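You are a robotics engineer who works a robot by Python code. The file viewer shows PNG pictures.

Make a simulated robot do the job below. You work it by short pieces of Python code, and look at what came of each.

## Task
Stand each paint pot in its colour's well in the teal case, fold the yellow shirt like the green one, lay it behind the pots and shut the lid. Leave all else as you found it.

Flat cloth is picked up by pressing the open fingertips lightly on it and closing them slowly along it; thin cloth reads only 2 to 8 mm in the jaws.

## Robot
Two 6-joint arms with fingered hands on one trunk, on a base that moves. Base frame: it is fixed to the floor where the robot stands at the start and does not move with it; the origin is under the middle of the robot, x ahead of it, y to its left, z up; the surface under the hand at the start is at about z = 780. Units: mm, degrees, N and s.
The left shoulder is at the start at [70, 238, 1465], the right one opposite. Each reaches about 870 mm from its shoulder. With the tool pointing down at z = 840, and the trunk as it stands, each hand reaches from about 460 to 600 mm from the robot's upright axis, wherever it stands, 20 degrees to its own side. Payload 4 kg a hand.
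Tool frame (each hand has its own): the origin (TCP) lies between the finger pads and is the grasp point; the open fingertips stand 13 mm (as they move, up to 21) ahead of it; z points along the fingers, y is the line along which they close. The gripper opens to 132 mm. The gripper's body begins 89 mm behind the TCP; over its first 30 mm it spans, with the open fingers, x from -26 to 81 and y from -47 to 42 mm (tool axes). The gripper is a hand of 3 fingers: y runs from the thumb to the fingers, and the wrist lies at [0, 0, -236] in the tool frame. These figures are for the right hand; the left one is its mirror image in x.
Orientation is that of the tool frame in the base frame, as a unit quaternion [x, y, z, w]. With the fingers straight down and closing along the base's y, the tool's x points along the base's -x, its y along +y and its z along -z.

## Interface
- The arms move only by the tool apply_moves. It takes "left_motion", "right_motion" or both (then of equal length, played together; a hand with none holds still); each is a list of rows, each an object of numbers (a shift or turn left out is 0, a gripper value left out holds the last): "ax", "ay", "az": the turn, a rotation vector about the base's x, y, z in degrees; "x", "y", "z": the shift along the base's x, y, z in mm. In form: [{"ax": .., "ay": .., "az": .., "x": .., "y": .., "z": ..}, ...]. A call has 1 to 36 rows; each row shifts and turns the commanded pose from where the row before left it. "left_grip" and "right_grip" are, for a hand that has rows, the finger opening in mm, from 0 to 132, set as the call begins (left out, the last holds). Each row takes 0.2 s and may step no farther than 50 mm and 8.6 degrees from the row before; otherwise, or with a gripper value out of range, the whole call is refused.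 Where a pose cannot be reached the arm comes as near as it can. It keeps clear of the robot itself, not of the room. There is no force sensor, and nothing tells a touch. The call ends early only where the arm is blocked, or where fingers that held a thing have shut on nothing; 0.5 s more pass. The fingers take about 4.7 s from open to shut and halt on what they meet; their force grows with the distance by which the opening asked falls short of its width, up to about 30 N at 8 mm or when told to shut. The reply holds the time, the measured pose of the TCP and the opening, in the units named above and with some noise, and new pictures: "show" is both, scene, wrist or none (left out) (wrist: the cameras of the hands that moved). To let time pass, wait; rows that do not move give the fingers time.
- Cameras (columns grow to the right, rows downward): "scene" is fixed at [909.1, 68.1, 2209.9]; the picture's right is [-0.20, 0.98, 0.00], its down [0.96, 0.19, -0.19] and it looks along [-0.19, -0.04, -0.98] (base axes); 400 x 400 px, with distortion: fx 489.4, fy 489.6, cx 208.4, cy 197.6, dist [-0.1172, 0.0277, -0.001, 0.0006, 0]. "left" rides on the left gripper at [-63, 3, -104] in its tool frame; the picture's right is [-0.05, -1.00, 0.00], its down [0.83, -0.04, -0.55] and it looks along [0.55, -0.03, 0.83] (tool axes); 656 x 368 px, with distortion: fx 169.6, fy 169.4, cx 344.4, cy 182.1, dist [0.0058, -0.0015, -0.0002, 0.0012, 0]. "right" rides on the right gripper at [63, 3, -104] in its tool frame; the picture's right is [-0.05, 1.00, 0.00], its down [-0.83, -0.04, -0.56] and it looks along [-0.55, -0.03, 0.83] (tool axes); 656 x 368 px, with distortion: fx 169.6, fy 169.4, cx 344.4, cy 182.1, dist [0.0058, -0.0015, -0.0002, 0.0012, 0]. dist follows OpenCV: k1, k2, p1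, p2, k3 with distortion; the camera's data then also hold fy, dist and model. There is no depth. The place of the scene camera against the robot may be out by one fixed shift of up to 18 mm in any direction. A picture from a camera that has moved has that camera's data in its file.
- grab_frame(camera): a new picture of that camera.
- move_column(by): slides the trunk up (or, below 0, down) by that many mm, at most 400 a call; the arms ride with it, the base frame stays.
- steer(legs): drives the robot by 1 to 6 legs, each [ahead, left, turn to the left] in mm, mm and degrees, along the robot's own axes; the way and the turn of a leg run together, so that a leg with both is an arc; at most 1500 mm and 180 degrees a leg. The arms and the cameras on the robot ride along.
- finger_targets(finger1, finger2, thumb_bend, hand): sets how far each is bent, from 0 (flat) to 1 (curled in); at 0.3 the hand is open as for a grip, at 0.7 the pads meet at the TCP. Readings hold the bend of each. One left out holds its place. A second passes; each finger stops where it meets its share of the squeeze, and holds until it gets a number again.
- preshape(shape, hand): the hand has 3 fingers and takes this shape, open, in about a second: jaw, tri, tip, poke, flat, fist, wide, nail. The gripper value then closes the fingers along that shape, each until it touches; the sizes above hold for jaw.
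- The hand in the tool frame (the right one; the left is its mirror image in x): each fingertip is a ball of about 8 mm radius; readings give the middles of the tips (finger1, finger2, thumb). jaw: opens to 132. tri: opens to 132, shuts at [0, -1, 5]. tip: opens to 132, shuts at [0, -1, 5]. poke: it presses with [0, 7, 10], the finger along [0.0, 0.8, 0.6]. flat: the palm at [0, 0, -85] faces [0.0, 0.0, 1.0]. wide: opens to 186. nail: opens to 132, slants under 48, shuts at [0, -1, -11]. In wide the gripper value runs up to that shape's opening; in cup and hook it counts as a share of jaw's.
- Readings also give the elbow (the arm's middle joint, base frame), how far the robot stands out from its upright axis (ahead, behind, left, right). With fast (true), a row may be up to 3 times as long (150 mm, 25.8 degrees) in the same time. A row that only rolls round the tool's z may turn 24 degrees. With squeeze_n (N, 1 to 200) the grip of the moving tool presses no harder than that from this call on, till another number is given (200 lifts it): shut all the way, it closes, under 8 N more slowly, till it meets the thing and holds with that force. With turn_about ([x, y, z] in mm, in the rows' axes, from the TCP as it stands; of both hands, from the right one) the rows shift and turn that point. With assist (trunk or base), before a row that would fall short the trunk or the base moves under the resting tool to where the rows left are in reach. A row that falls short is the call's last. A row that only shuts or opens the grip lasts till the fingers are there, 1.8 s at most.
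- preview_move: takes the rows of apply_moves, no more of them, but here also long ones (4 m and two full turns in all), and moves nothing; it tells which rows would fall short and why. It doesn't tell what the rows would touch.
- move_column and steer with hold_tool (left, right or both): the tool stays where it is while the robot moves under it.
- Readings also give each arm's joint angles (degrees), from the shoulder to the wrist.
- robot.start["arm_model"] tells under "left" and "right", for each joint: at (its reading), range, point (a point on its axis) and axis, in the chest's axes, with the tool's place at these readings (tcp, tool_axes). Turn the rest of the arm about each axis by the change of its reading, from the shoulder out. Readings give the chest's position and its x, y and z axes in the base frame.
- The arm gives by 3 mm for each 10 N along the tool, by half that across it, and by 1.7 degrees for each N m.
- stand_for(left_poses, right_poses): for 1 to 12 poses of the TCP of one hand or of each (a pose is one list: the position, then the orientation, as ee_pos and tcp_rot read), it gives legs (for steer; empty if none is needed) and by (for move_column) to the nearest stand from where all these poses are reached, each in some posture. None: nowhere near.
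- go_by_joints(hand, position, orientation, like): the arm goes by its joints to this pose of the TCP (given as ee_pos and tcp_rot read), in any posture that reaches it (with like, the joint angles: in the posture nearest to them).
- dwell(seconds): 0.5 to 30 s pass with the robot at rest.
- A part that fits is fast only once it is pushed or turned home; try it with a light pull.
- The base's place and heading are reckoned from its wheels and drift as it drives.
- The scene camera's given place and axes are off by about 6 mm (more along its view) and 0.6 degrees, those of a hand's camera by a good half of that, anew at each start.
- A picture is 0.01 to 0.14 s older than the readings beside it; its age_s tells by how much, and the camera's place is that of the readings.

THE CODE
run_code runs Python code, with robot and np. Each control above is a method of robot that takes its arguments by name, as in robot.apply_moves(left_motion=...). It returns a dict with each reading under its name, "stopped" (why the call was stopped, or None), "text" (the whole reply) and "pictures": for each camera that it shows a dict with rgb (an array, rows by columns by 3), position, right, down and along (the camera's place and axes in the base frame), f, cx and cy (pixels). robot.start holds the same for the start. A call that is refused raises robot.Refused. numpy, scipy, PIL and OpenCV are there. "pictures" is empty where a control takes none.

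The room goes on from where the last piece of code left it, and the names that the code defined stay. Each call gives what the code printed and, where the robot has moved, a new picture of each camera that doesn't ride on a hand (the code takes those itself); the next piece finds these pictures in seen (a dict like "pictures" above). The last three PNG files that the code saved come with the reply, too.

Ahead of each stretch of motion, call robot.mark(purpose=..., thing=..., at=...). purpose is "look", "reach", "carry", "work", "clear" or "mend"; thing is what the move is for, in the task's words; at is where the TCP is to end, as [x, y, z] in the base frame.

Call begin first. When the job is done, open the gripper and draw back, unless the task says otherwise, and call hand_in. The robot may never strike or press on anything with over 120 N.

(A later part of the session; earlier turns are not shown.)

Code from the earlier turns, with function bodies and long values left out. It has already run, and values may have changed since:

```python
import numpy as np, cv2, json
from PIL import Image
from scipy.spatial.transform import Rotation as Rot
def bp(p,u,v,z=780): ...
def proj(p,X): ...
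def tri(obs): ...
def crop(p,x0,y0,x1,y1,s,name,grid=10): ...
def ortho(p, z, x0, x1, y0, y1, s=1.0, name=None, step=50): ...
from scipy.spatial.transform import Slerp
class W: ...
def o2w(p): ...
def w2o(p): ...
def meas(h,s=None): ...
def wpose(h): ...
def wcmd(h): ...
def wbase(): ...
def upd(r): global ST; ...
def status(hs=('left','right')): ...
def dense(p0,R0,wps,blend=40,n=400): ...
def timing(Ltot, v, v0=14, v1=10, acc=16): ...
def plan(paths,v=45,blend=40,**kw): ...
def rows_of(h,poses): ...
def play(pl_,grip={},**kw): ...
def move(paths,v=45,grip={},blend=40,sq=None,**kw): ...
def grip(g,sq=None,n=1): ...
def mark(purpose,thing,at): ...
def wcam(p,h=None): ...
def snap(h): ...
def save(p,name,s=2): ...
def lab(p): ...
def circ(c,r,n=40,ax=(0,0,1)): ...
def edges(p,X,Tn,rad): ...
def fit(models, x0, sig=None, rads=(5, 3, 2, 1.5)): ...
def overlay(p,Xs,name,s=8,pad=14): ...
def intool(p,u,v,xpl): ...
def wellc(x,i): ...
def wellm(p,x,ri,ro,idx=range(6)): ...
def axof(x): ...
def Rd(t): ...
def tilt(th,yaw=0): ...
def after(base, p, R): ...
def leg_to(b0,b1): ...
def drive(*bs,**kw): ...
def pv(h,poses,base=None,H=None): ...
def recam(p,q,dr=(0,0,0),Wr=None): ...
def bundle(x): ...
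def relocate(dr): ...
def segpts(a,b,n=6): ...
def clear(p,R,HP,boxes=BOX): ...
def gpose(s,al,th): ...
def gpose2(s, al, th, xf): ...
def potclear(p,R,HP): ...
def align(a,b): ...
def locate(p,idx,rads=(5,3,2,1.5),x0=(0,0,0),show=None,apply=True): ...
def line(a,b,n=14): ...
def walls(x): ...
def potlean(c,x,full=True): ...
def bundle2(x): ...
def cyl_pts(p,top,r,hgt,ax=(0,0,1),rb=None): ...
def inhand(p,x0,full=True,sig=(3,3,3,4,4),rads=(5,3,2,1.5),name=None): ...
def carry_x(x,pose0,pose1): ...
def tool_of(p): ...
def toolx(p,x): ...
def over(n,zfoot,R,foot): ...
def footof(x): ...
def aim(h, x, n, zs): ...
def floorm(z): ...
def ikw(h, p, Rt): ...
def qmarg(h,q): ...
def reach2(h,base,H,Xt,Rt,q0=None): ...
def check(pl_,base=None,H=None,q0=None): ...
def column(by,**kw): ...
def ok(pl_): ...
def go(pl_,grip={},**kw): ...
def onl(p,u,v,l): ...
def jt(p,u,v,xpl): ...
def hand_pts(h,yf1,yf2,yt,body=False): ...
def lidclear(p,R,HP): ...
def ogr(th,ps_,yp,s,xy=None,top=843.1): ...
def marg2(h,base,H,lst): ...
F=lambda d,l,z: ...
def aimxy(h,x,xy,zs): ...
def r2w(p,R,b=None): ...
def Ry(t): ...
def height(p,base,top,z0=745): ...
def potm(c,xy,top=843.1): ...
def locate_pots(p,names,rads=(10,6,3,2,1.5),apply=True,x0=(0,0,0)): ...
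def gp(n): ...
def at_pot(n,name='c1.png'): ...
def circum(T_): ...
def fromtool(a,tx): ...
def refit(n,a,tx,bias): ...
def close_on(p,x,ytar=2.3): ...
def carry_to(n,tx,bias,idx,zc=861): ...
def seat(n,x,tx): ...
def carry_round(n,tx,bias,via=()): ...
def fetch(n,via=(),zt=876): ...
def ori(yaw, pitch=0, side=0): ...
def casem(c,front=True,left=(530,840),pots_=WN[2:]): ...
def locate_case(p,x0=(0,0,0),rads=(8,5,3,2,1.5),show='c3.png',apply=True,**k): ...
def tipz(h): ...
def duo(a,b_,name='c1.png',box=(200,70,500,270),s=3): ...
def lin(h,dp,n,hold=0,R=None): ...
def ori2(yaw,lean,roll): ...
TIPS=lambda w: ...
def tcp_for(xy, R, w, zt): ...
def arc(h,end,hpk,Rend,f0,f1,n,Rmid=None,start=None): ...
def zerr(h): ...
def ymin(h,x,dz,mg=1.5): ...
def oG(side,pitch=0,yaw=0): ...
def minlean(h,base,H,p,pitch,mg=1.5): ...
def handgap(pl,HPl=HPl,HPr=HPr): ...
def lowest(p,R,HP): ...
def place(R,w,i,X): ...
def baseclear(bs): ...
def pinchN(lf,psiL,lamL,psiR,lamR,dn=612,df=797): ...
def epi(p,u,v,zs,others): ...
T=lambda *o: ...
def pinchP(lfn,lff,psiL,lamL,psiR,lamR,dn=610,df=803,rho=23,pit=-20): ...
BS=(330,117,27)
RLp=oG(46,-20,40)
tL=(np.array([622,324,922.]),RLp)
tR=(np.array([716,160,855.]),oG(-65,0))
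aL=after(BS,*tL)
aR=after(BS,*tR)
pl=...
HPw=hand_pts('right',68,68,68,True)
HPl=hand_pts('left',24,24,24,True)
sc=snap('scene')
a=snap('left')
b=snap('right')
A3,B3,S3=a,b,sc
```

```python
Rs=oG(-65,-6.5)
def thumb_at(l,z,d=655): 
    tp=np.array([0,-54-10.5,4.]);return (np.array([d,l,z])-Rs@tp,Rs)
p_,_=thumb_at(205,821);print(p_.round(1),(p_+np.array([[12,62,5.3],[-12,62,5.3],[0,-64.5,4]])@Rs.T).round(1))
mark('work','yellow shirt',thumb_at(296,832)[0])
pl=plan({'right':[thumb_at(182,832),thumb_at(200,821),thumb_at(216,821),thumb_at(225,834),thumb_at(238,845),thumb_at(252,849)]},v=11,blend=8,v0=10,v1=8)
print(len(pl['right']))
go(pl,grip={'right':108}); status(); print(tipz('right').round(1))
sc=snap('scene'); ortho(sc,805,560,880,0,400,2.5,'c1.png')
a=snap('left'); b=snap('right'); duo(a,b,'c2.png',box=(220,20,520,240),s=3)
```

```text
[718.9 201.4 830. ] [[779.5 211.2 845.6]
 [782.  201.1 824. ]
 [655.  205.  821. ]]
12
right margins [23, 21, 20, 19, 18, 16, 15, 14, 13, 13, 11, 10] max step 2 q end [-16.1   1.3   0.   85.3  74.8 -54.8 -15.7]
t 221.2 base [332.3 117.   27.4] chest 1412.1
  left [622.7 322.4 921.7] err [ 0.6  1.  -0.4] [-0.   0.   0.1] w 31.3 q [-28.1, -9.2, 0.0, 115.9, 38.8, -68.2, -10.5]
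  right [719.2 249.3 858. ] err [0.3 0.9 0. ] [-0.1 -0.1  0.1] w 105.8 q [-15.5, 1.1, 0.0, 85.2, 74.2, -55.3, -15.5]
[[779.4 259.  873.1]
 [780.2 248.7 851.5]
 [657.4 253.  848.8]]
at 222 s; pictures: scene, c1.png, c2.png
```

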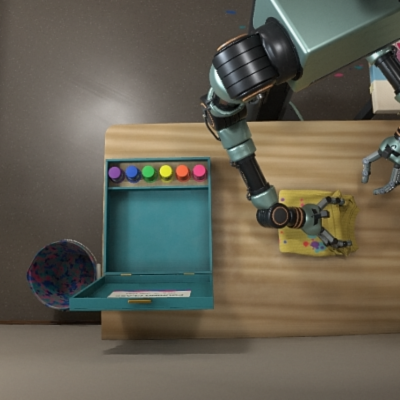

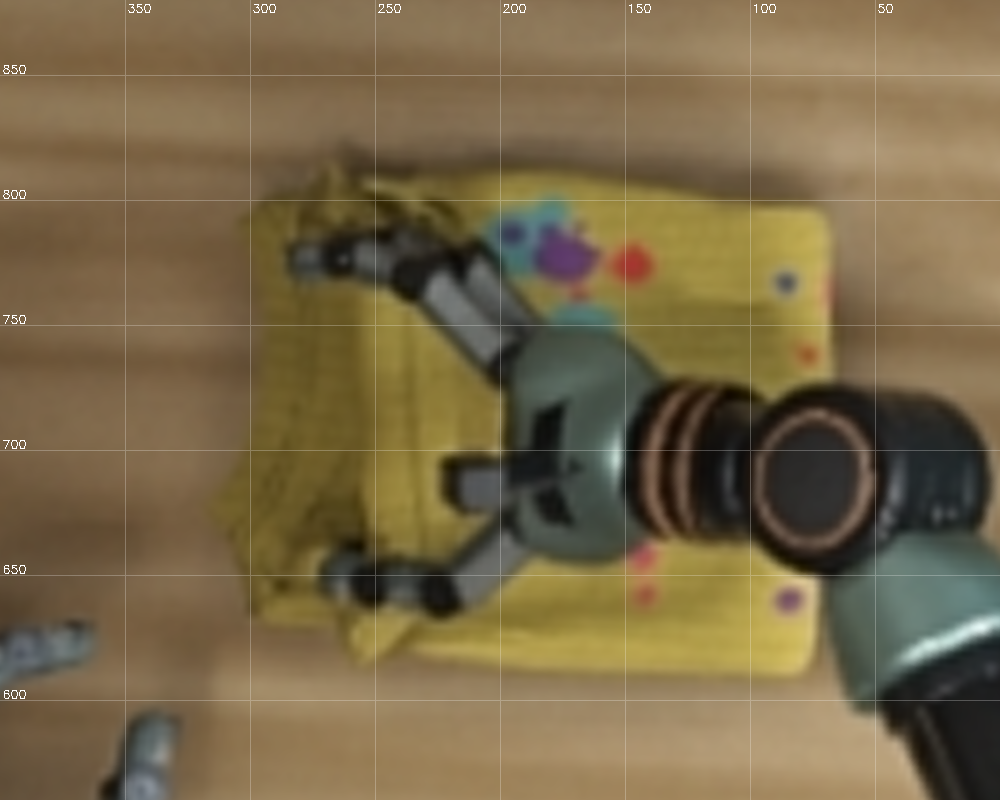

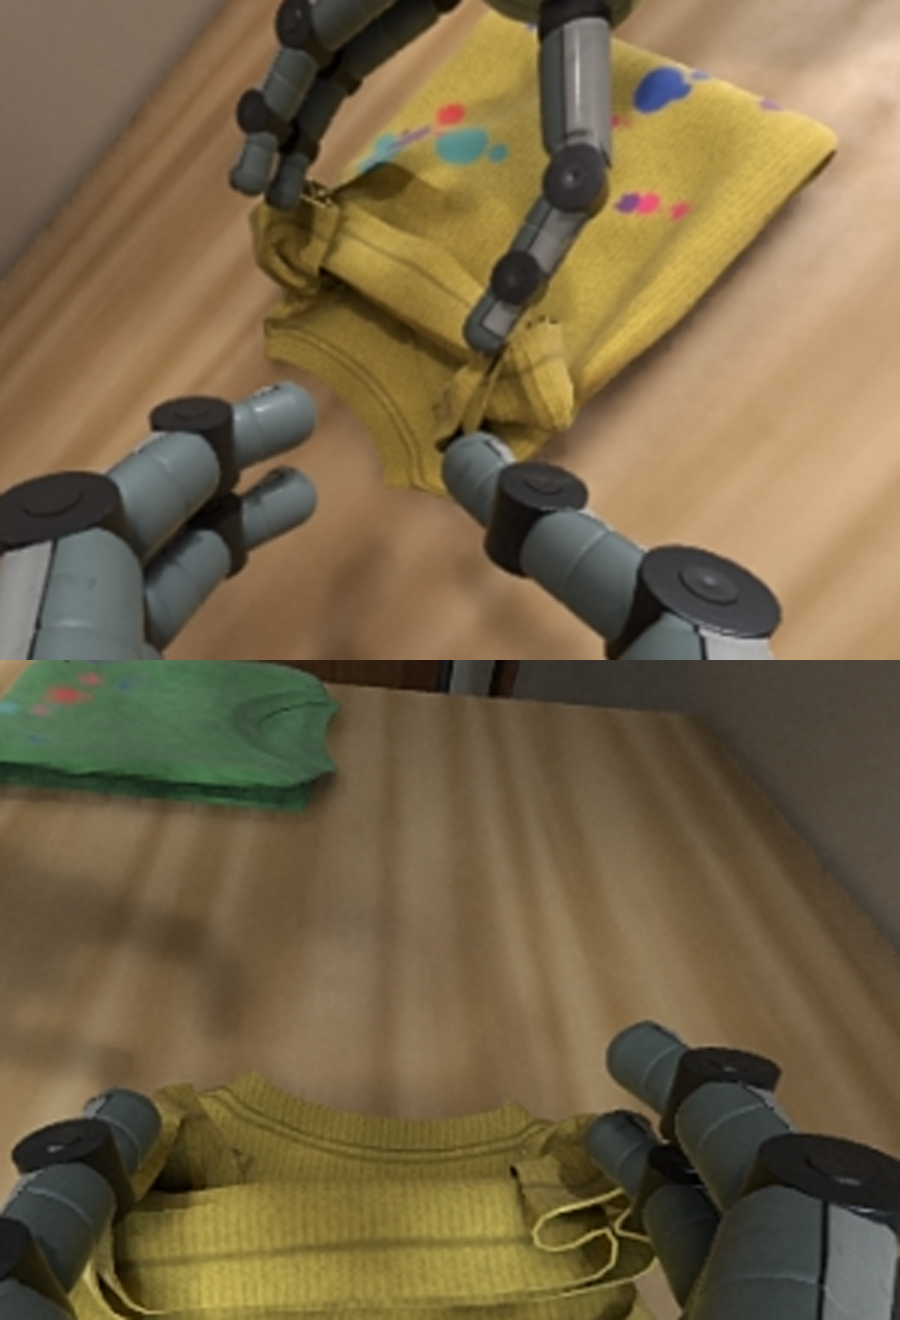

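```python
A4,B4,S4=a,b,sc
crop(b,225,140,465,290,4.5,'c1.png'); crop(a,295,60,435,190,7,'c2.png')
for u,v in ((255,228),(275,238),(320,238),(360,236),(400,233),(430,225)):
    print((u,v),[(z,bp(B4,u,v,z)[:2].round(0).tolist(),proj(A4,bp(B4,u,v,z))[0].round(0).tolist()) for z in (808,816,824,832)])
```

```text
(255, 228) [(808, [645.0, 225.0], [404.0, 133.0]), (816, [649.0, 223.0], [403.0, 127.0]), (824, [652.0, 220.0], [402.0, 121.0]), (832, [656.0, 218.0], [401.0, 115.0])]
(275, 238) [(808, [663.0, 217.0], [397.0, 122.0]), (816, [666.0, 215.0], [396.0, 116.0]), (824, [669.0, 213.0], [395.0, 111.0]), (832, [671.0, 211.0], [394.0, 105.0])]
(320, 238) [(808, [701.0, 217.0], [376.0, 110.0]), (816, [702.0, 215.0], [376.0, 105.0]), (824, [702.0, 213.0], [375.0, 100.0]), (832, [703.0, 211.0], [375.0, 95.0])]
(360, 236) [(808, [736.0, 218.0], [358.0, 101.0]), (816, [734.0, 216.0], [358.0, 97.0]), (824, [733.0, 214.0], [358.0, 92.0]), (832, [732.0, 212.0], [359.0, 88.0])]
(400, 233) [(808, [772.0, 221.0], [341.0, 93.0]), (816, [769.0, 219.0], [341.0, 89.0]), (824, [766.0, 217.0], [342.0, 85.0]), (832, [762.0, 214.0], [343.0, 81.0])]
(430, 225) [(808, [802.0, 228.0], [326.0, 89.0]), (816, [797.0, 226.0], [327.0, 86.0]), (824, [792.0, 223.0], [328.0, 82.0]), (832, [788.0, 221.0], [329.0, 78.0])]
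at 222 s; pictures: c1.png, c2.png
```

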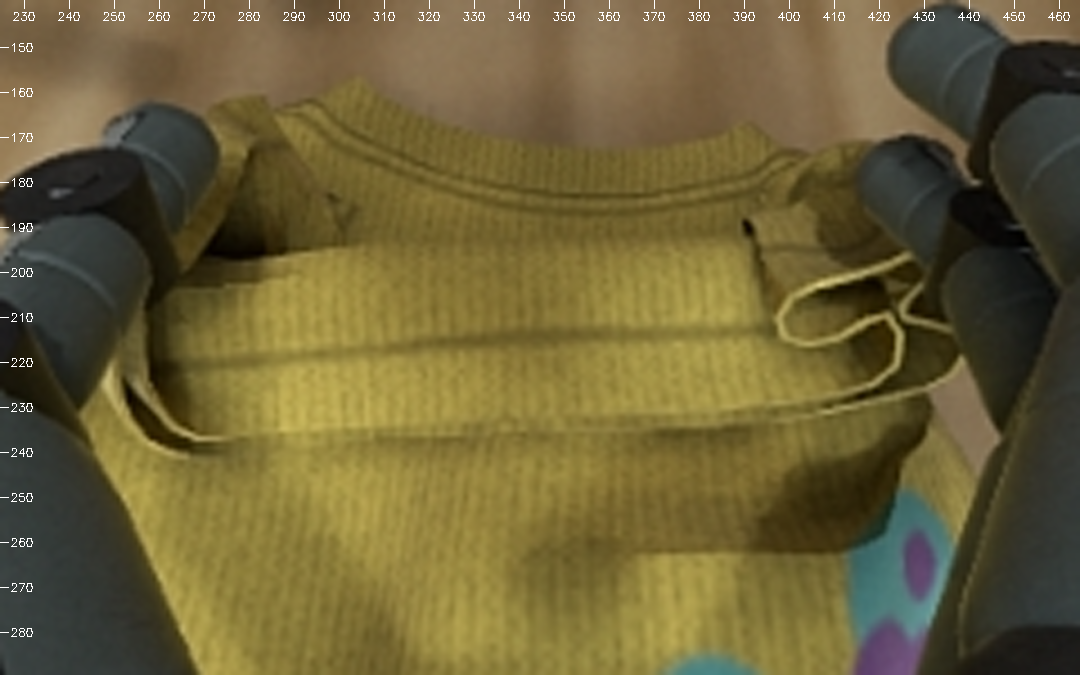

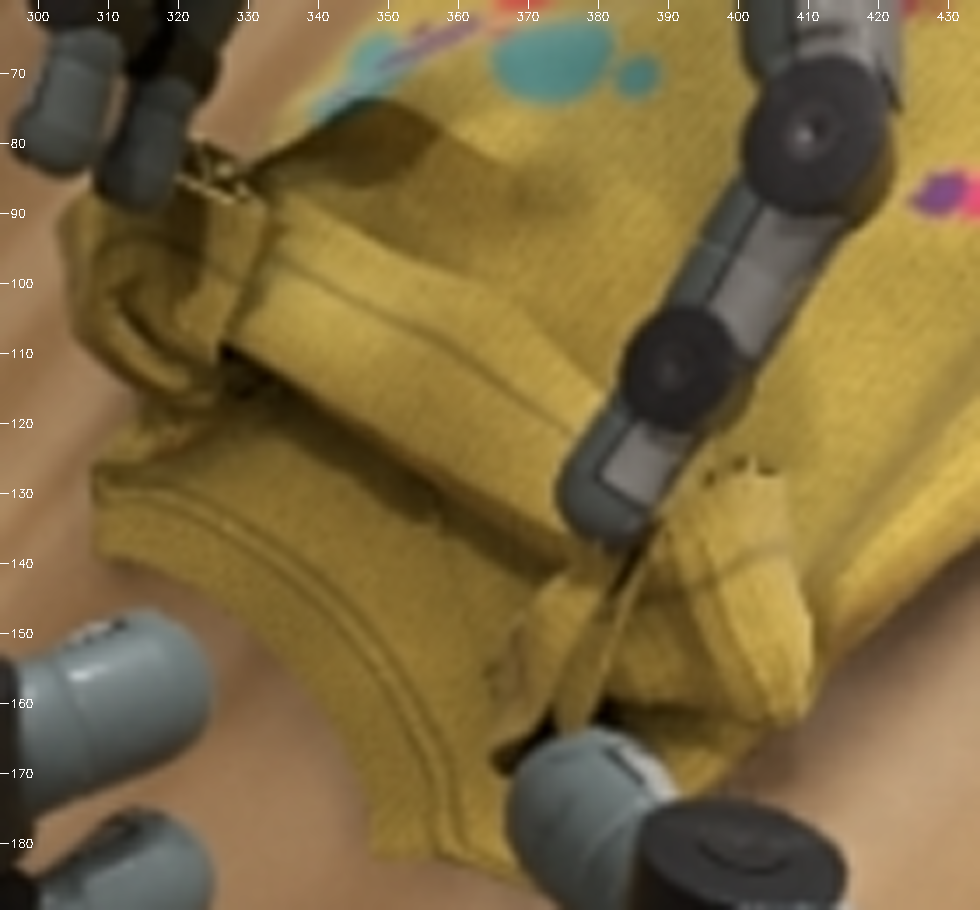

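```python
Rs=oG(-65,-8.5)
mark('mend','yellow shirt',thumb_at(285,813)[0])
pl=plan({'right':[thumb_at(212,848,654),thumb_at(203,822,653),thumb_at(213,811.5,652),thumb_at(250,811.5,652),thumb_at(272,813,652)]},v=13,blend=8,v0=12,v1=8)
print(len(pl['right']))
go(pl,grip={'right':112}); status(); print(tipz('right').round(1))
sc=snap('scene'); ortho(sc,805,560,880,0,400,2.5,'c1.png')
a=snap('left'); b=snap('right'); duo(a,b,'c2.png',box=(220,20,520,260),s=3)
```

```text
12
right margins [12, 13, 15, 16, 16, 16, 14, 13, 11, 10, 8, 7] max step 2 q end [-12.5  -1.7   0.   75.2  76.9 -51.9 -25.4]
t 224.8 base [332.3 117.   27.4] chest 1412.1
  left [622.7 322.2 921.7] err [ 0.7  0.8 -0.4] [-0.1 -0.1  0.1] w 31.3 q [-28.1, -9.2, 0.0, 115.8, 38.8, -68.2, -10.5]
  right [716.3 268.9 823.8] err [ 0.8  0.5 -0.4] [0.3 0.1 0.3] w 110.3 q [-11.6, -1.7, 0.0, 74.5, 76.9, -52.5, -25.6]
[[778.3 279.1 841.8]
 [781.6 268.6 820.6]
 [652.8 272.5 811.8]]
at 225 s; pictures: scene, c1.png, c2.png
```

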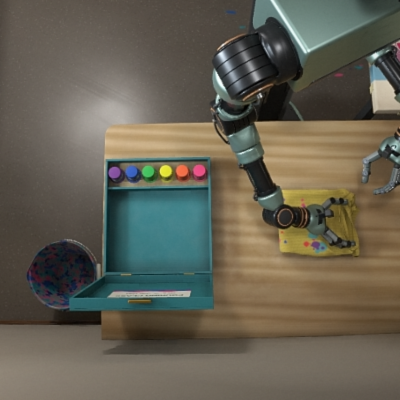

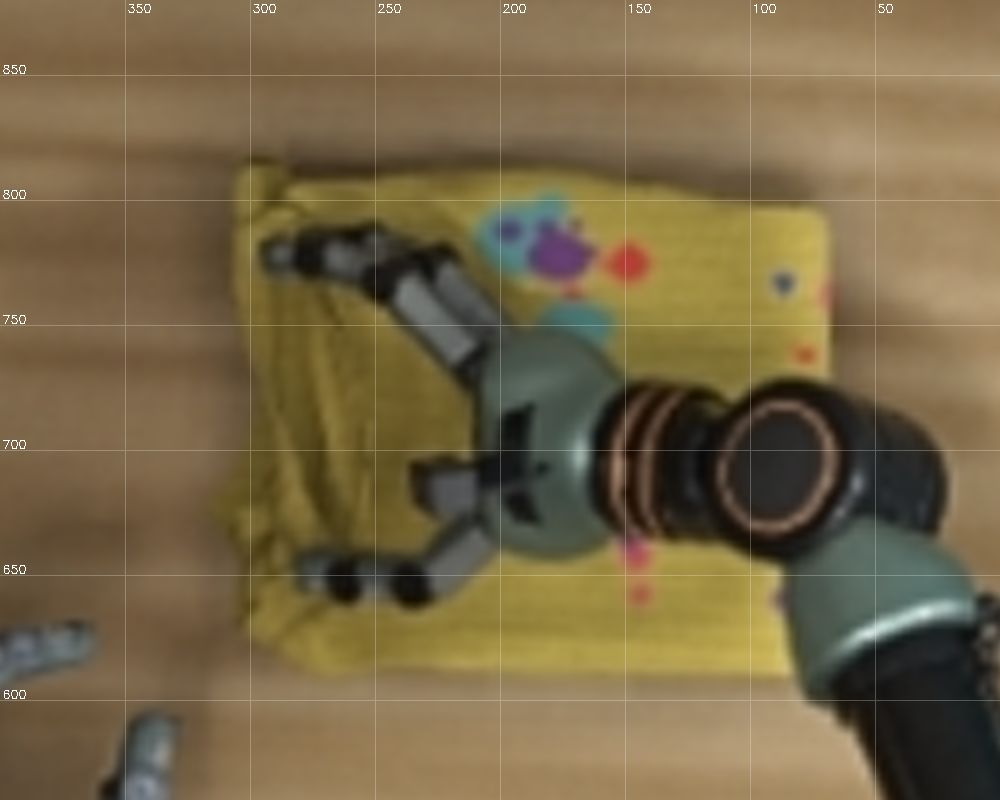

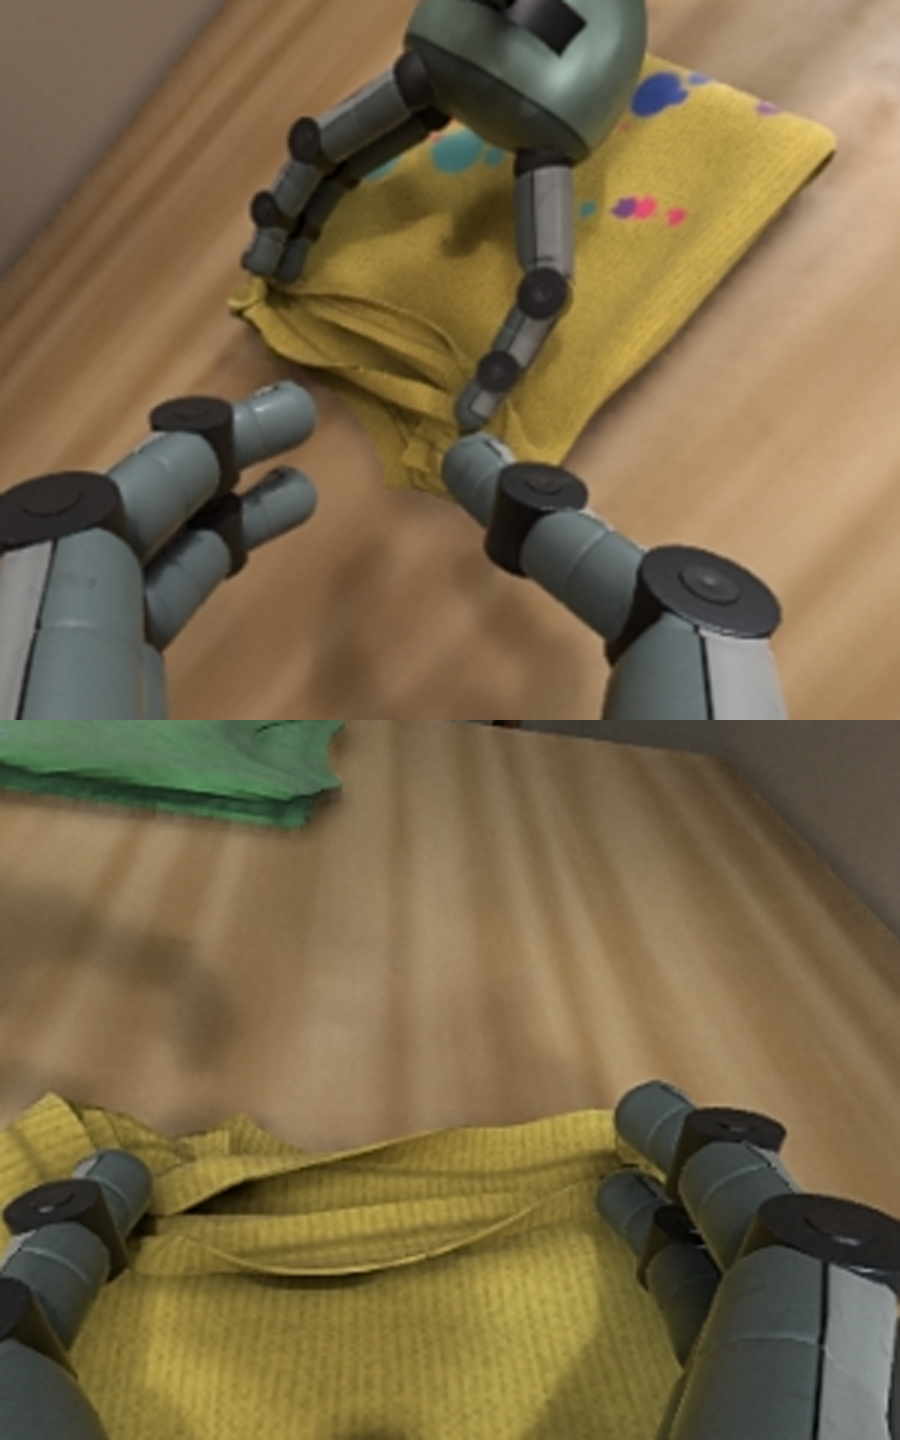

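```python
def HPof(h,w):
    y=w/2+8;HP=hand_pts(h,y,y,y,True);HP[-3,3]=70;return HP
print(HPof('right',40)[-5:])
def place2(R,w,i,X): return np.array(X,float)-TIPS(w)[i]@R.T
for psi,lam,rho in ((20,40,23),(15,35,23),(10,30,25),(15,28,25),(20,25,25)):
    R=ori2(-psi,lam,-rho);p=place2(R,40,2,(768,58,789.5));HP=HPof('right',40)
    print((psi,lam,rho),p.round(),(p+TIPS(40)@R.T).round().tolist(),'wrist',(p-236*R[:,2]).round(),lidclear(p,R,HP),lidclear(p+[0,0,60],R,HP)[0],[round(reach2('right',(330,lb,27),1412,p+[0,0,dz],R)[1],1) for lb in (-105,-118) for dz in (0,60)])
for psi,lam,pit in ((40,46,-20),(35,46,-20),(40,50,-20),(30,44,-20)):
    R=oG(lam,pit,psi);p=place2(R,40,2,(604,72,789.5));HP=HPof('left',40)
    print((psi,lam,pit),p.round(),(p+TIPS(40)@R.T).round().tolist(),'wrist',(p-236*R[:,2]).round(),lidclear(p,R,HP),[round(reach2('left',(330,lb,27),1412,p+[0,0,dz],R)[1],1) for lb in (-105,-118) for dz in (0,60)])
```

```text
[[   0.   16. -150.   28.]
 [   0.    0. -190.   40.]
 [   0.    0. -236.   70.]
 [  66.    3. -108.   20.]
 [  45.    3. -120.   14.]]
(20, 40, 23) [785.  78. 801.] [[790.0, 106.0, 813.0], [807.0, 99.0, 798.0], [768.0, 58.0, 790.0]] wrist [885. -57. 967.] (np.float64(2.4), np.float64(83.1), np.float64(0.0)) 2.5 [np.float64(6.3), np.float64(5.9), np.float64(5.3), np.float64(4.7)]
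(15, 35, 23) [782.  80. 801.] [[783.0, 108.0, 813.0], [802.0, 103.0, 799.0], [768.0, 58.0, 790.0]] wrist [879. -42. 979.] (np.float64(17.2), np.float64(89.0), np.float64(-0.0)) 17.9 [np.float64(4.7), np.float64(4.0), np.float64(3.7), np.float64(2.8)]
(10, 30, 25) [780.  80. 803.] [[778.0, 108.0, 815.0], [798.0, 105.0, 803.0], [768.0, 58.0, 790.0]] wrist [868. -37. 988.] (np.float64(23.5), np.float64(100.2), np.float64(-0.0)) 25.6 [np.float64(3.5), np.float64(2.6), np.float64(2.5), np.float64(1.4)]
(15, 28, 25) [781.  79. 803.] [[781.0, 108.0, 815.0], [802.0, 102.0, 804.0], [768.0, 58.0, 790.0]] wrist [852. -43. 992.] (np.float64(20.8), np.float64(115.6), np.float64(-0.0)) 24.7 [np.float64(3.1), np.float64(2.1), np.float64(2.0), np.float64(0.8)]
(20, 25, 25) [782.  78. 804.] [[784.0, 107.0, 815.0], [805.0, 99.0, 805.0], [768.0, 58.0, 790.0]] wrist [833. -46. 997.] (np.float64(26.1), np.float64(134.8), np.float64(-0.0)) 32.0 [np.float64(2.1), np.float64(0.8), np.float64(0.9), np.float64(-0.5)]
(40, 46, -20) [622.  91. 802.] [[642.0, 114.0, 800.0], [648.0, 97.0, 816.0], [604.0, 72.0, 790.0]] wrist [470. 185. 956.] (np.float64(298.5), np.float64(381.9), np.float64(0.1)) [np.float64(2.1), np.float64(0.1), np.float64(4.0), np.float64(2.6)]
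(35, 46, -20) [623.  89. 802.] [[646.0, 110.0, 800.0], [650.0, 93.0, 816.0], [604.0, 72.0, 790.0]] wrist [480. 196. 956.] (np.float64(294.3), np.float64(379.8), np.float64(0.1)) [np.float64(3.1), np.float64(1.4), np.float64(4.9), np.float64(3.8)]
(40, 50, -20) [622.  91. 802.] [[643.0, 113.0, 799.0], [648.0, 97.0, 816.0], [604.0, 72.0, 790.0]] wrist [466. 196. 944.] (np.float64(299.1), np.float64(382.4), np.float64(0.1)) [np.float64(4.2), np.float64(2.9), np.float64(6.0), np.float64(5.2)]
(30, 44, -20) [625.  87. 802.] [[649.0, 107.0, 800.0], [652.0, 89.0, 816.0], [604.0, 72.0, 790.0]] wrist [493. 200. 961.] (np.float64(289.8), np.float64(377.9), np.float64(0.1)) [np.float64(2.8), np.float64(1.1), np.float64(4.6), np.float64(3.5)]
at 225 s; pictures: none, as the robot has not moved
```

```python
BP=(330,-108,27);print(baseclear(BP))
RRp=ori2(-10,32,-23);RLp=oG(46,-22,35)
pRp=place2(RRp,42,2,(766,57,789.5));pLp=place2(RLp,42,2,(604,72,789.5))
aR=after(BP,pRp+[0,0,60],RRp);aL=after(BP,pLp+[0,0,60],RLp);print(aR[0].round(),aL[0].round())
p0,R0=wcmd('right')
Rm=Slerp([0,1],Rot.from_matrix([R0,aR[1]]))(0.12).as_matrix()
mark('reach','yellow shirt',pRp)
pl=plan({'right':[(p0+[4,-12,34],Rm),(aR[0]+[-20,-14,10],Slerp([0,1],Rot.from_matrix([R0,aR[1]]))(0.6).as_matrix()),aR],'left':[aL]},v=45,blend=25)
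HPm=HPof('right',90)
print(len(pl['left']),handgap(pl,HPof('left',42),HPm),[int(lowest(p,R,HPof('right',max(42,110-5.6*k)))) for k,(p,R) in enumerate(pl['right'])])
check(pl);print(ok(pl))
```

```text
[47, 308, 72]
[779. 309. 862.] [625. 316. 863.]
12 [92, 84, 83, 86, 87, 86, 89, 94, 100, 105, 109, 110] [813, 830, 837, 838, 840, 843, 844, 842, 840, 839, 839, 839]
right margins [8, 9, 10, 9, 9, 8, 7, 6, 4, 3, 3, 2] max step 5 q end [ 21.6  -6.7   0.   58.5  31.6 -89.2 -46.3]
left margins [0, 0, 0, 0, 1, 1, 1, 1, 1, 2, 2, 2] max step 1 q end [-24.8  -7.2   0.  102.5  44.2 -62.1 -21.7]
True
at 225 s; pictures: scene
```

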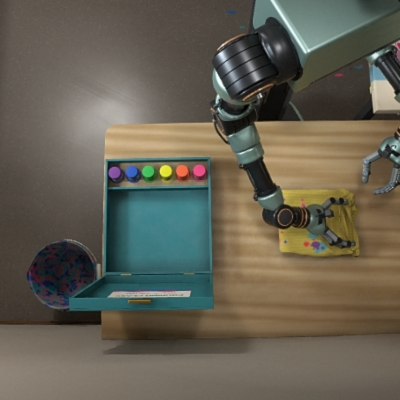

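```python
aR=after(BP,pRp+[0,0,66],RRp)
pl=plan({'right':[(p0+[4,-12,42],Rm),(aR[0]+[-20,-14,14],Slerp([0,1],Rot.from_matrix([R0,aR[1]]))(0.6).as_matrix()),aR],'left':[aL]},v=45,blend=25)
go(pl,grip={'left':42,'right':42})
drive(BP); status()
sc=snap('scene'); ortho(sc,800,560,880,0,400,2.5,'c1.png')
a=snap('left'); b=snap('right'); Image.fromarray(np.vstack([cv2.resize(a['rgb'],None,fx=1.5,fy=1.5),cv2.resize(b['rgb'],None,fx=1.5,fy=1.5)])).save('c2.png')
i1=ortho(a,794,570,850,20,200,3,'t1.png',step=20); i2=ortho(b,794,570,850,20,200,3,'t2.png',step=20)
Image.fromarray(np.hstack([np.array(Image.open('t1.png')),np.array(Image.open('t2.png'))])).save('c3.png')
```

```text
right margins [8, 9, 10, 9, 9, 8, 7, 6, 4, 3, 3, 2] max step 6 q end [ 21.3  -6.8   0.   60.1  31.5 -90.3 -45.7]
left margins [0, 0, 0, 0, 1, 1, 1, 1, 1, 2, 2, 2] max step 1 q end [-24.8  -7.2   0.  102.5  44.2 -62.1 -21.7]
[[-104.9, -199.0, -0.39]] 
t 230.3 base [ 324.2 -101.6   26.7] chest 1412.1
  left [622.   93.6 863.1] err [0. 0. 0.] [0. 0. 0.] w 42.8 q [-24.7, -7.1, 0.0, 102.8, 44.1, -61.8, -21.0]
  right [776.9  85.  868. ] err [0. 0. 0.] [0. 0. 0.] w 41.2 q [22.2, -6.9, 0.0, 59.0, 31.6, -90.2, -45.9]
at 230 s; pictures: scene, t1.png, t2.png, c3.png
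```

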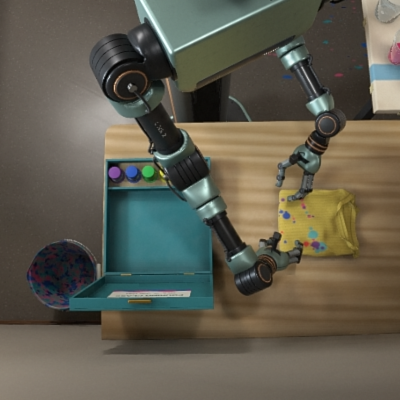

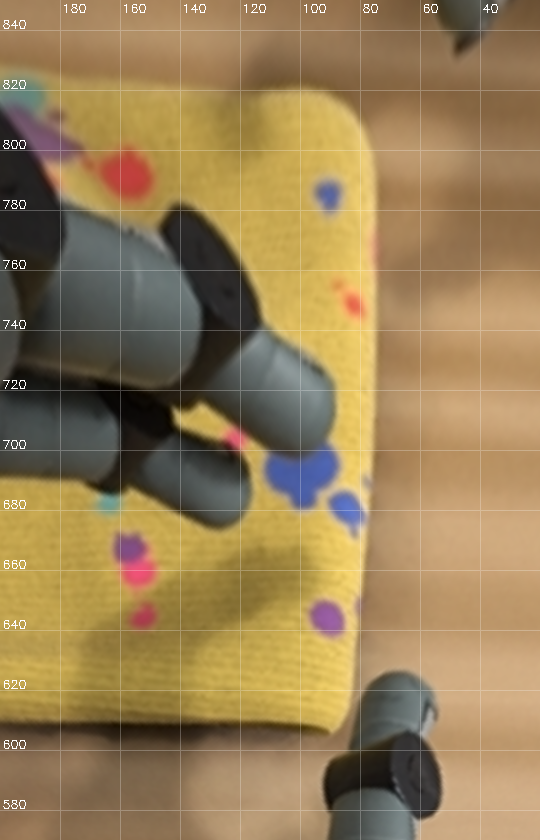

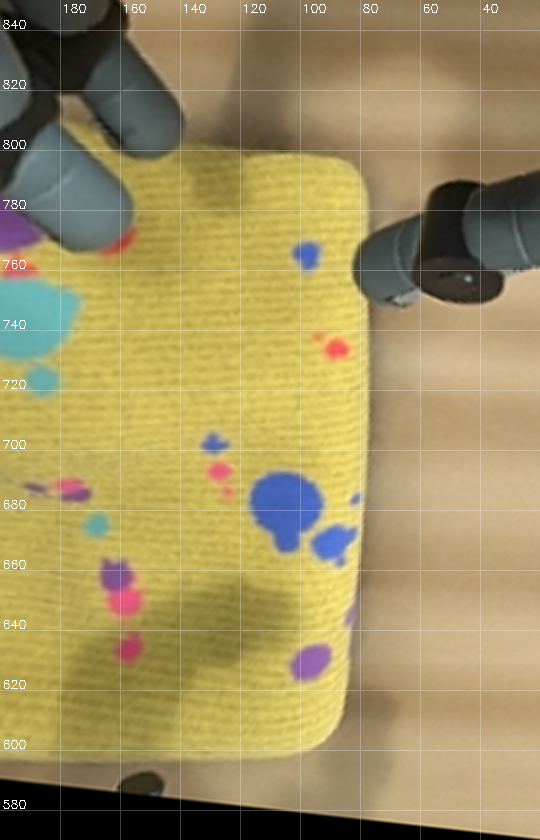

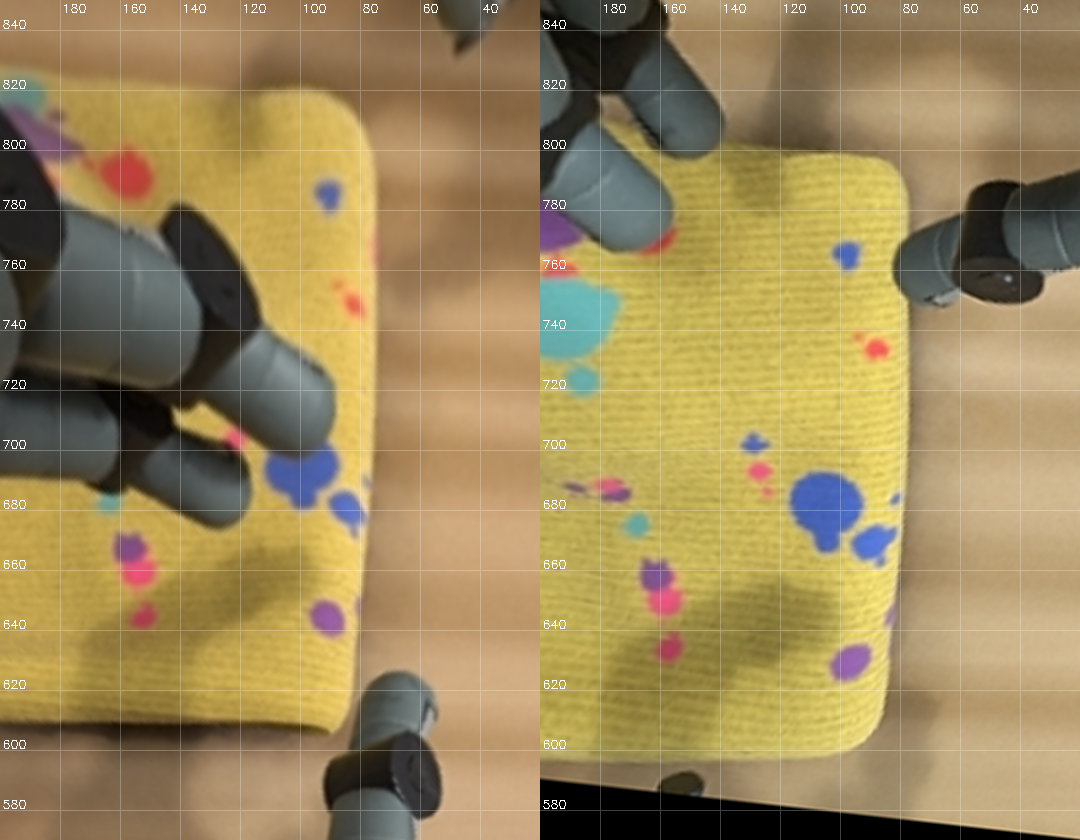

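```python
def t2(pa,pb,z=794): 
    ua=proj(a,[*pa,z])[0];ub=proj(b,[*pb,z])[0];X,e=tri([(a,*ua),(b,*ub)]);print(X.round(1),[x.tolist() for x in e])
t2((644,91),(629,97));t2((785,91),(765,98));t2((693,99),(682,105));t2((749,82),(734,88));t2((644.5,152.5),(633.5,157.5))
crop(a,250,60,420,260,4.5,'c1.png');crop(b,260,60,430,240,4.5,'c2.png')
ortho(sc,800,560,880,0,400,2.5,'c3.png')
```

```text
[638.8  92.4 807.6] [[-0.9, 0.7], [-1.3, 0.0]]
[765.1  92.4 811.2] [[-0.7, 0.5], [-1.1, 0.2]]
[686.5 100.3 804.4] [[-1.1, 0.9], [-1.6, 0.2]]
[736.2  84.1 807.4] [[-0.7, 0.6], [-1.2, 0.2]]
[640.8 150.4 804.1] [[-0.9, 0.7], [-1.0, 0.3]]
at 230 s; pictures: c1.png, c2.png, c3.png
```

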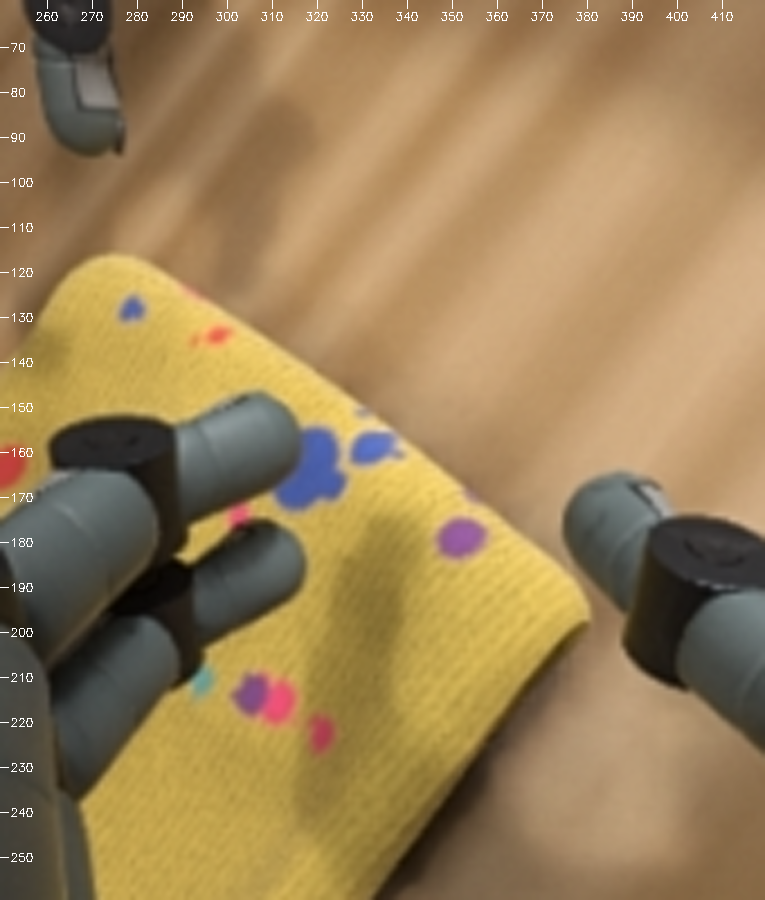

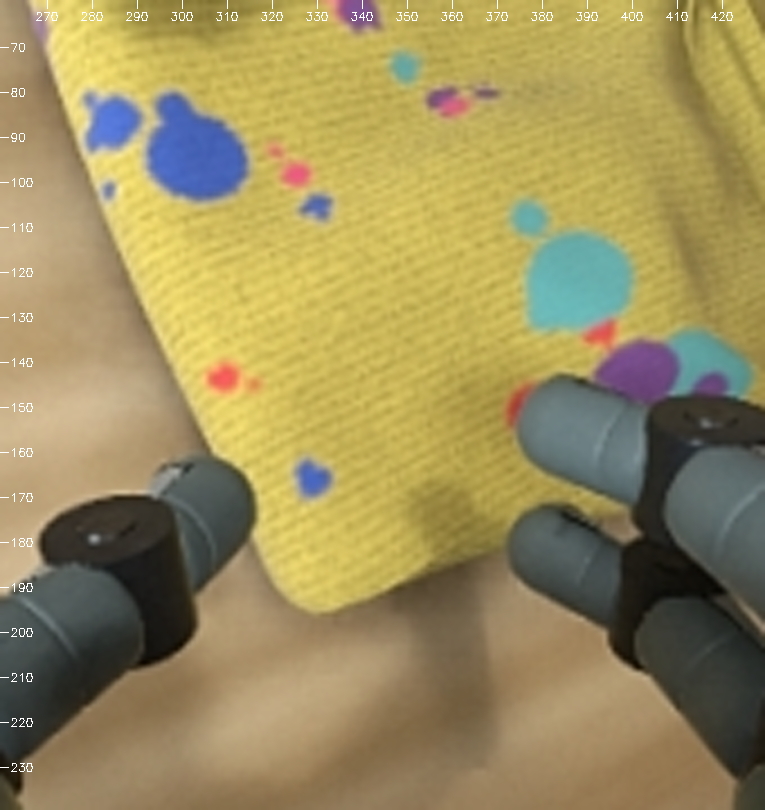

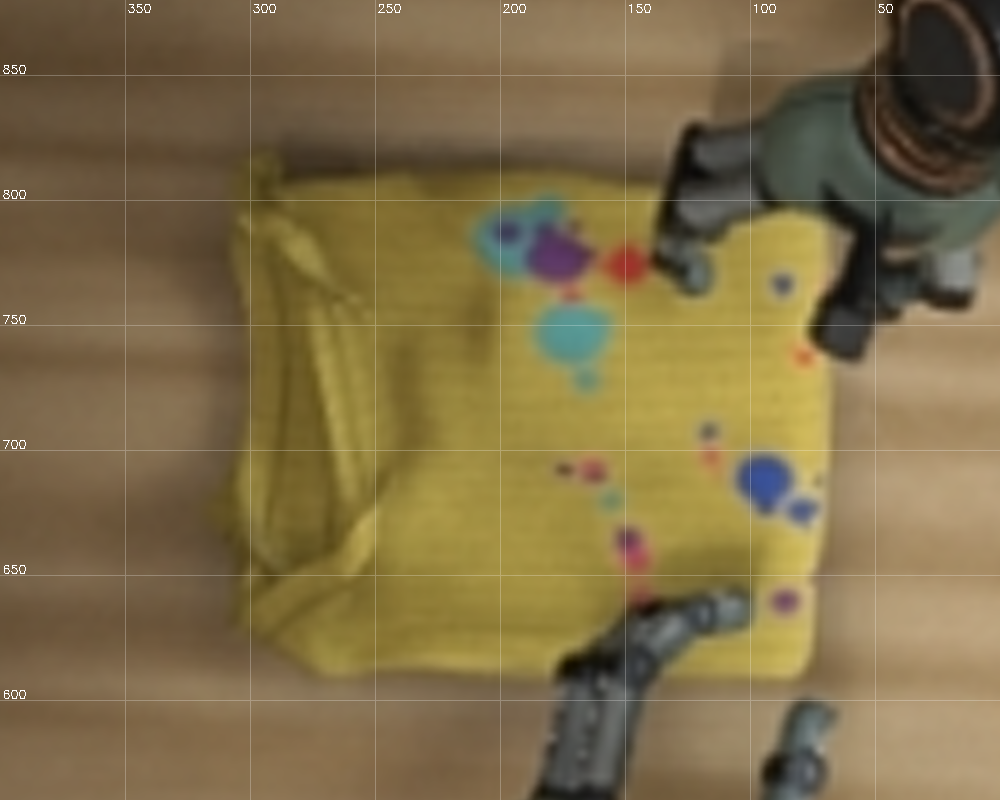

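```python
bs=wbase()
for psi,lam,rho in ((10,32,23),(10,25,28),(5,22,30),(10,20,31),(5,18,33),(0,20,32)):
    R=ori2(-psi,lam,-rho);p=place2(R,42,2,(759,66,790.5));HP=HPof('right',42)
    print((psi,lam,rho),p.round(),(p+TIPS(42)@R.T).round().tolist(),(p+TIPS(0)@R.T).round().tolist(),lidclear(p+[0,-12,0],R,HP)[::2],lidclear(p,R,HPof('right',0))[2],round(reach2('right',bs,1412,p,R)[1],1))
for psi,lam,pit in ((35,46,-22),(35,44,-26),(30,44,-26)):
    R=oG(lam,pit,psi);p=place2(R,42,2,(600,77,790.5));HP=HPof('left',42)
    print((psi,lam,pit),p.round(),(p+TIPS(42)@R.T).round().tolist(),(p+TIPS(0)@R.T).round().tolist(),lidclear(p,R,HP)[2],lidclear(p,R,HPof('left',0))[2],round(reach2('left',bs,1412,p,R)[1],1))
print('far stand')
for H in (1250,1220,1190):
  for y,z,sl,sr in ((0,915,75,56),(10,915,70,58),(45,850,55,66),(55,850,52,70)):
    bsF=(135,-250-y,0);RLc=oG(sl,-15,12);RRc=ori2(8,0,-sr)
    print(H,y,z,[np.round(reach2(h,bsF,H,p,R)[0]).astype(int).tolist()+[round(reach2(h,bsF,H,p,R)[1],1)] for h,p,R in (('left',(642,-250,z),RLc),('right',(793,-250,z),RRc))])
print(baseclear((135,-395,0)))
```

```text
(10, 32, 23) [771.  90. 803.] [[769.0, 119.0, 815.0], [790.0, 115.0, 802.0], [759.0, 66.0, 790.0]] [[762.0, 101.0, 808.0], [782.0, 97.0, 795.0], [767.0, 84.0, 797.0]] (np.float64(26.7), np.float64(1.0)) 6.9 2.7
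(10, 25, 28) [770.  88. 806.] [[768.0, 117.0, 819.0], [790.0, 113.0, 809.0], [759.0, 66.0, 790.0]] [[761.0, 100.0, 810.0], [782.0, 96.0, 800.0], [766.0, 84.0, 799.0]] (np.float64(22.2), np.float64(1.0)) 9.9 1.9
(5, 22, 30) [768.  89. 807.] [[763.0, 117.0, 821.0], [785.0, 115.0, 812.0], [759.0, 66.0, 790.0]] [[757.0, 99.0, 811.0], [779.0, 97.0, 802.0], [765.0, 84.0, 800.0]] (np.float64(24.8), np.float64(1.0)) 10.7 1.6
(10, 20, 31) [769.  88. 808.] [[766.0, 116.0, 822.0], [789.0, 112.0, 813.0], [759.0, 66.0, 790.0]] [[760.0, 99.0, 811.0], [782.0, 95.0, 803.0], [766.0, 83.0, 801.0]] (np.float64(28.2), np.float64(1.0)) 11.2 1.1
(5, 18, 33) [767.  88. 809.] [[761.0, 115.0, 823.0], [784.0, 113.0, 816.0], [759.0, 66.0, 790.0]] [[756.0, 98.0, 812.0], [779.0, 96.0, 805.0], [764.0, 83.0, 801.0]] (np.float64(26.8), np.float64(1.0)) 11.9 1.3
(0, 20, 32) [765.  89. 808.] [[758.0, 116.0, 822.0], [780.0, 116.0, 814.0], [759.0, 66.0, 790.0]] [[754.0, 98.0, 812.0], [777.0, 98.0, 804.0], [763.0, 84.0, 801.0]] (np.float64(24.0), np.float64(1.0)) 11.5 1.7
(35, 46, -22) [620.  94. 804.] [[643.0, 116.0, 803.0], [647.0, 99.0, 819.0], [600.0, 77.0, 790.0]] [[627.0, 105.0, 795.0], [631.0, 87.0, 811.0], [616.0, 88.0, 798.0]] 1.1 7.0 3.3
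(35, 44, -26) [619.  94. 806.] [[642.0, 116.0, 808.0], [646.0, 97.0, 823.0], [600.0, 77.0, 790.0]] [[626.0, 105.0, 798.0], [630.0, 86.0, 813.0], [615.0, 88.0, 800.0]] 1.1 9.8 1.8
(30, 44, -26) [620.  92. 806.] [[645.0, 112.0, 808.0], [647.0, 93.0, 823.0], [600.0, 77.0, 790.0]] [[629.0, 102.0, 798.0], [631.0, 84.0, 813.0], [616.0, 86.0, 800.0]] 1.1 9.8 2.9
far stand
1250 0 915 [[5, -3, 0, 97, 69, -79, 1, np.float64(5.7)], [59, -4, 0, 26, 54, -91, -97, np.float64(-26.0)]]
1250 10 915 [[5, -3, 0, 101, 63, -80, 5, np.float64(6.1)], [70, -4, 0, 2, 57, -84, -107, np.float64(-31.8)]]
1250 45 850 [[3, -2, 0, 101, 49, -80, 6, np.float64(6.9)], [63, -5, 0, 2, 65, -82, -114, np.float64(-71.7)]]
1250 55 850 [[3, -2, 0, 102, 47, -82, 8, np.float64(7.3)], [62, -6, 0, 2, 68, -83, -115, np.float64(-79.7)]]
1220 0 915 [[6, -4, 0, 102, 68, -80, 6, np.float64(5.5)], [69, -4, 0, 11, 54, -88, -101, np.float64(-4.3)]]
1220 10 915 [[6, -3, 0, 105, 63, -83, 10, np.float64(5.8)], [66, -4, 0, 15, 56, -89, -99, np.float64(-20.2)]]
1220 45 850 [[4, -2, 0, 105, 49, -84, 10, np.float64(6.7)], [64, -6, 0, 3, 64, -83, -111, np.float64(-59.5)]]
1220 55 850 [[5, -2, 0, 107, 46, -86, 12, np.float64(7.2)], [64, -6, 0, 2, 68, -83, -113, np.float64(-66.5)]]
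1190 0 915 [[7, -4, 0, 106, 67, -83, 11, np.float64(5.2)], [64, -4, 0, 26, 54, -94, -92, np.float64(4.9)]]
1190 10 915 [[8, -3, 0, 109, 62, -85, 15, np.float64(5.6)], [65, -5, 0, 22, 56, -92, -94, np.float64(4.5)]]
1190 45 850 [[6, -2, 0, 109, 48, -88, 14, np.float64(6.6)], [65, -6, 0, 7, 64, -84, -107, np.float64(-50.4)]]
1190 55 850 [[6, -2, 0, 110, 46, -89, 16, np.float64(7.0)], [65, -6, 0, 5, 68, -85, -110, np.float64(-56.1)]]
[35, 615, 310]
at 230 s; pictures: none, as the robot has not moved
```

```python
RRp=ori2(-5,22,-29);RLp=oG(45,-23,33)
pRp=place2(RRp,42,2,(761,65,790.5));pLp=place2(RLp,42,2,(600,77,790.5))
print((pRp+TIPS(42)@RRp.T).round(),(pLp+TIPS(42)@RLp.T).round())
pl=plan({'left':[(pLp+[-3,-3,24],RLp),(pLp,RLp)],'right':[(pRp+[0,-4,26],RRp),(pRp,RRp)]},v=16,blend=8,v1=5)
go(pl); status(); print(tipz('left').round(1),tipz('right').round(1))
a=snap('left'); b=snap('right'); duo(a,b,'c1.png',box=(230,90,450,240),s=4)
```

```text
[[764. 116. 820.]
 [787. 114. 811.]
 [761.  65. 790.]] [[644. 114. 804.]
 [647.  97. 820.]
 [600.  77. 790.]]
left margins [1, 2, 2, 2, 3, 3, 3] max step 2 q end [-20.5  -6.    0.   88.5  48.9 -55.2 -31. ]
right margins [2, 2, 2, 1, 1, 1, 1] max step 5 q end [ 18.   -7.5   0.   54.4  29.8 -74.9 -58.7]
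t 232.1 base [ 324.1 -101.5   26.7] chest 1412.2
  left [619.8  94.1 804.8] err [-0.4  0.6  0.3] [-0.1  0.1  0.3] w 42.5 q [-20.8, -5.5, 0.0, 89.1, 49.2, -55.1, -30.6]
  right [769.7  88.4 807.7] err [0.1 0.3 0.9] [ 0.2 -0.  -0.1] w 40.3 q [17.7, -7.9, 0.0, 55.2, 29.5, -75.0, -58.4]
[[647.5  96.8 820.5]
 [643.5 115.  804.6]
 [600.1  77.4 791.4]] [[764.3 116.6 820.4]
 [786.  114.8 811. ]
 [761.   66.7 791.3]]
at 232 s; pictures: scene, c1.png
```

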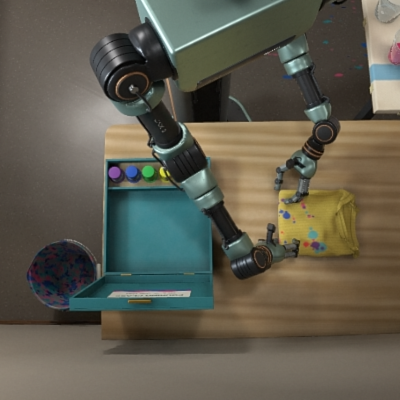

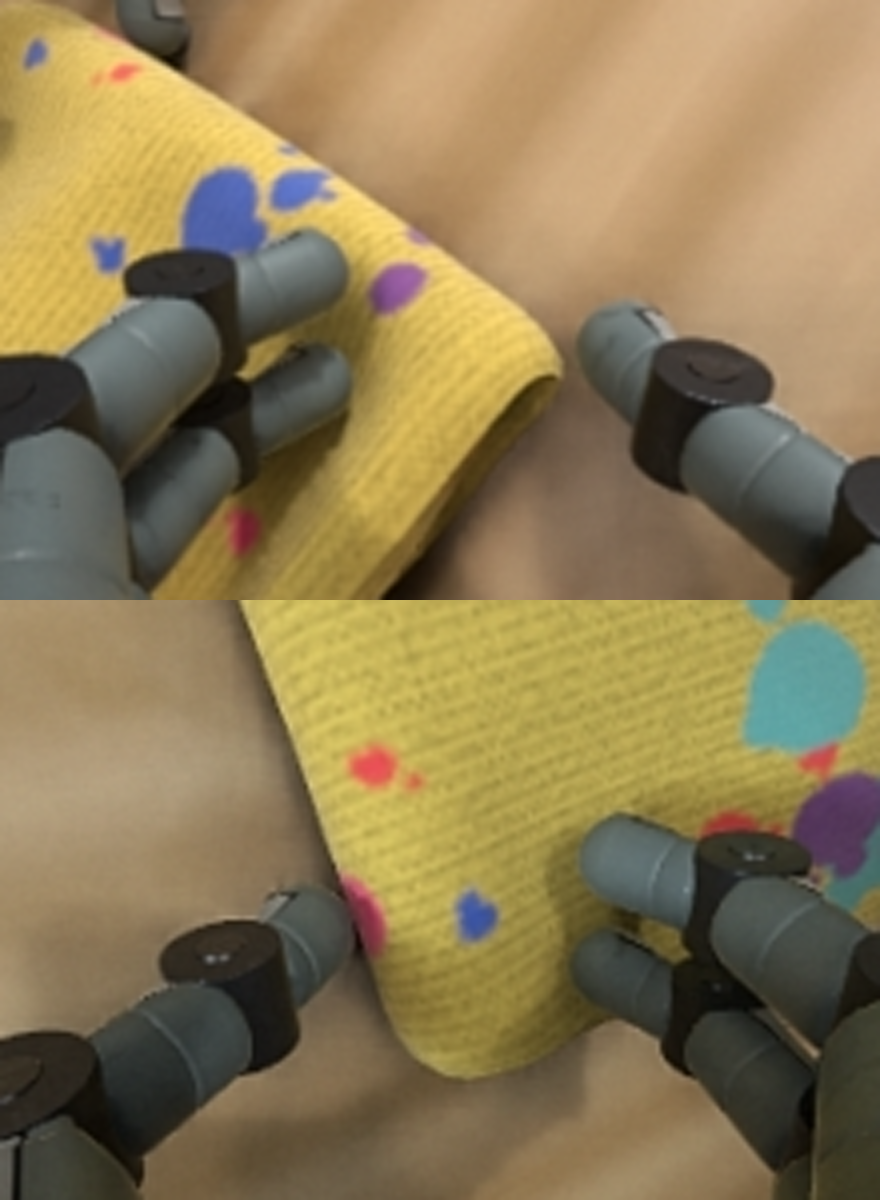

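```python
pl={'left':lin('left',(-1,-1,-2.5),8,hold=3),'right':lin('right',(0,-1,-5),8,hold=3)}
go(pl,grip={'left':0,'right':0}); status(); print(tipz('left').round(1),tipz('right').round(1))
for h in ('left','right'): t=tipz(h);print(h,np.linalg.norm(t[:2]-t[2],axis=1).round(1))
a=snap('left'); b=snap('right'); duo(a,b,'c1.png',box=(230,90,450,240),s=4)
```

```text
left margins [3, 3, 3, 3, 3, 3, 3, 3, 3, 3, 3] max step 0 q end [-20.5  -6.    0.   88.   49.1 -54.8 -31.5]
right margins [2, 2, 2, 2, 2, 2, 2, 2, 2, 2, 2] max step 1 q end [ 18.4  -7.3   0.   52.8  30.2 -73.9 -59.4]
t 236.4 base [ 324.1 -101.5   26.7] chest 1412.2
  left [620.2  93.5 803. ] err [0.9 1.  1. ] [ 0.2 -0.1  0.2] w 0.0 q [-20.7, -5.6, 0.0, 88.6, 49.4, -54.7, -31.2]
  right [769.5  88.  803.5] err [-0.1  1.   1.7] [ 0.3 -0.  -0.2] w 0.0 q [18.0, -7.7, 0.0, 54.0, 29.9, -74.1, -59.0]
[[624.3  82.1 808.2]
 [631.1 106.3 796.6]
 [620.4  91.5 800.2]] [[758.   97.8 805.8]
 [781.1  98.6 797.9]
 [765.5  83.3 794.9]]
left [12.9 18.6]
right [19.7 22.1]
at 236 s; pictures: scene, c1.png
```

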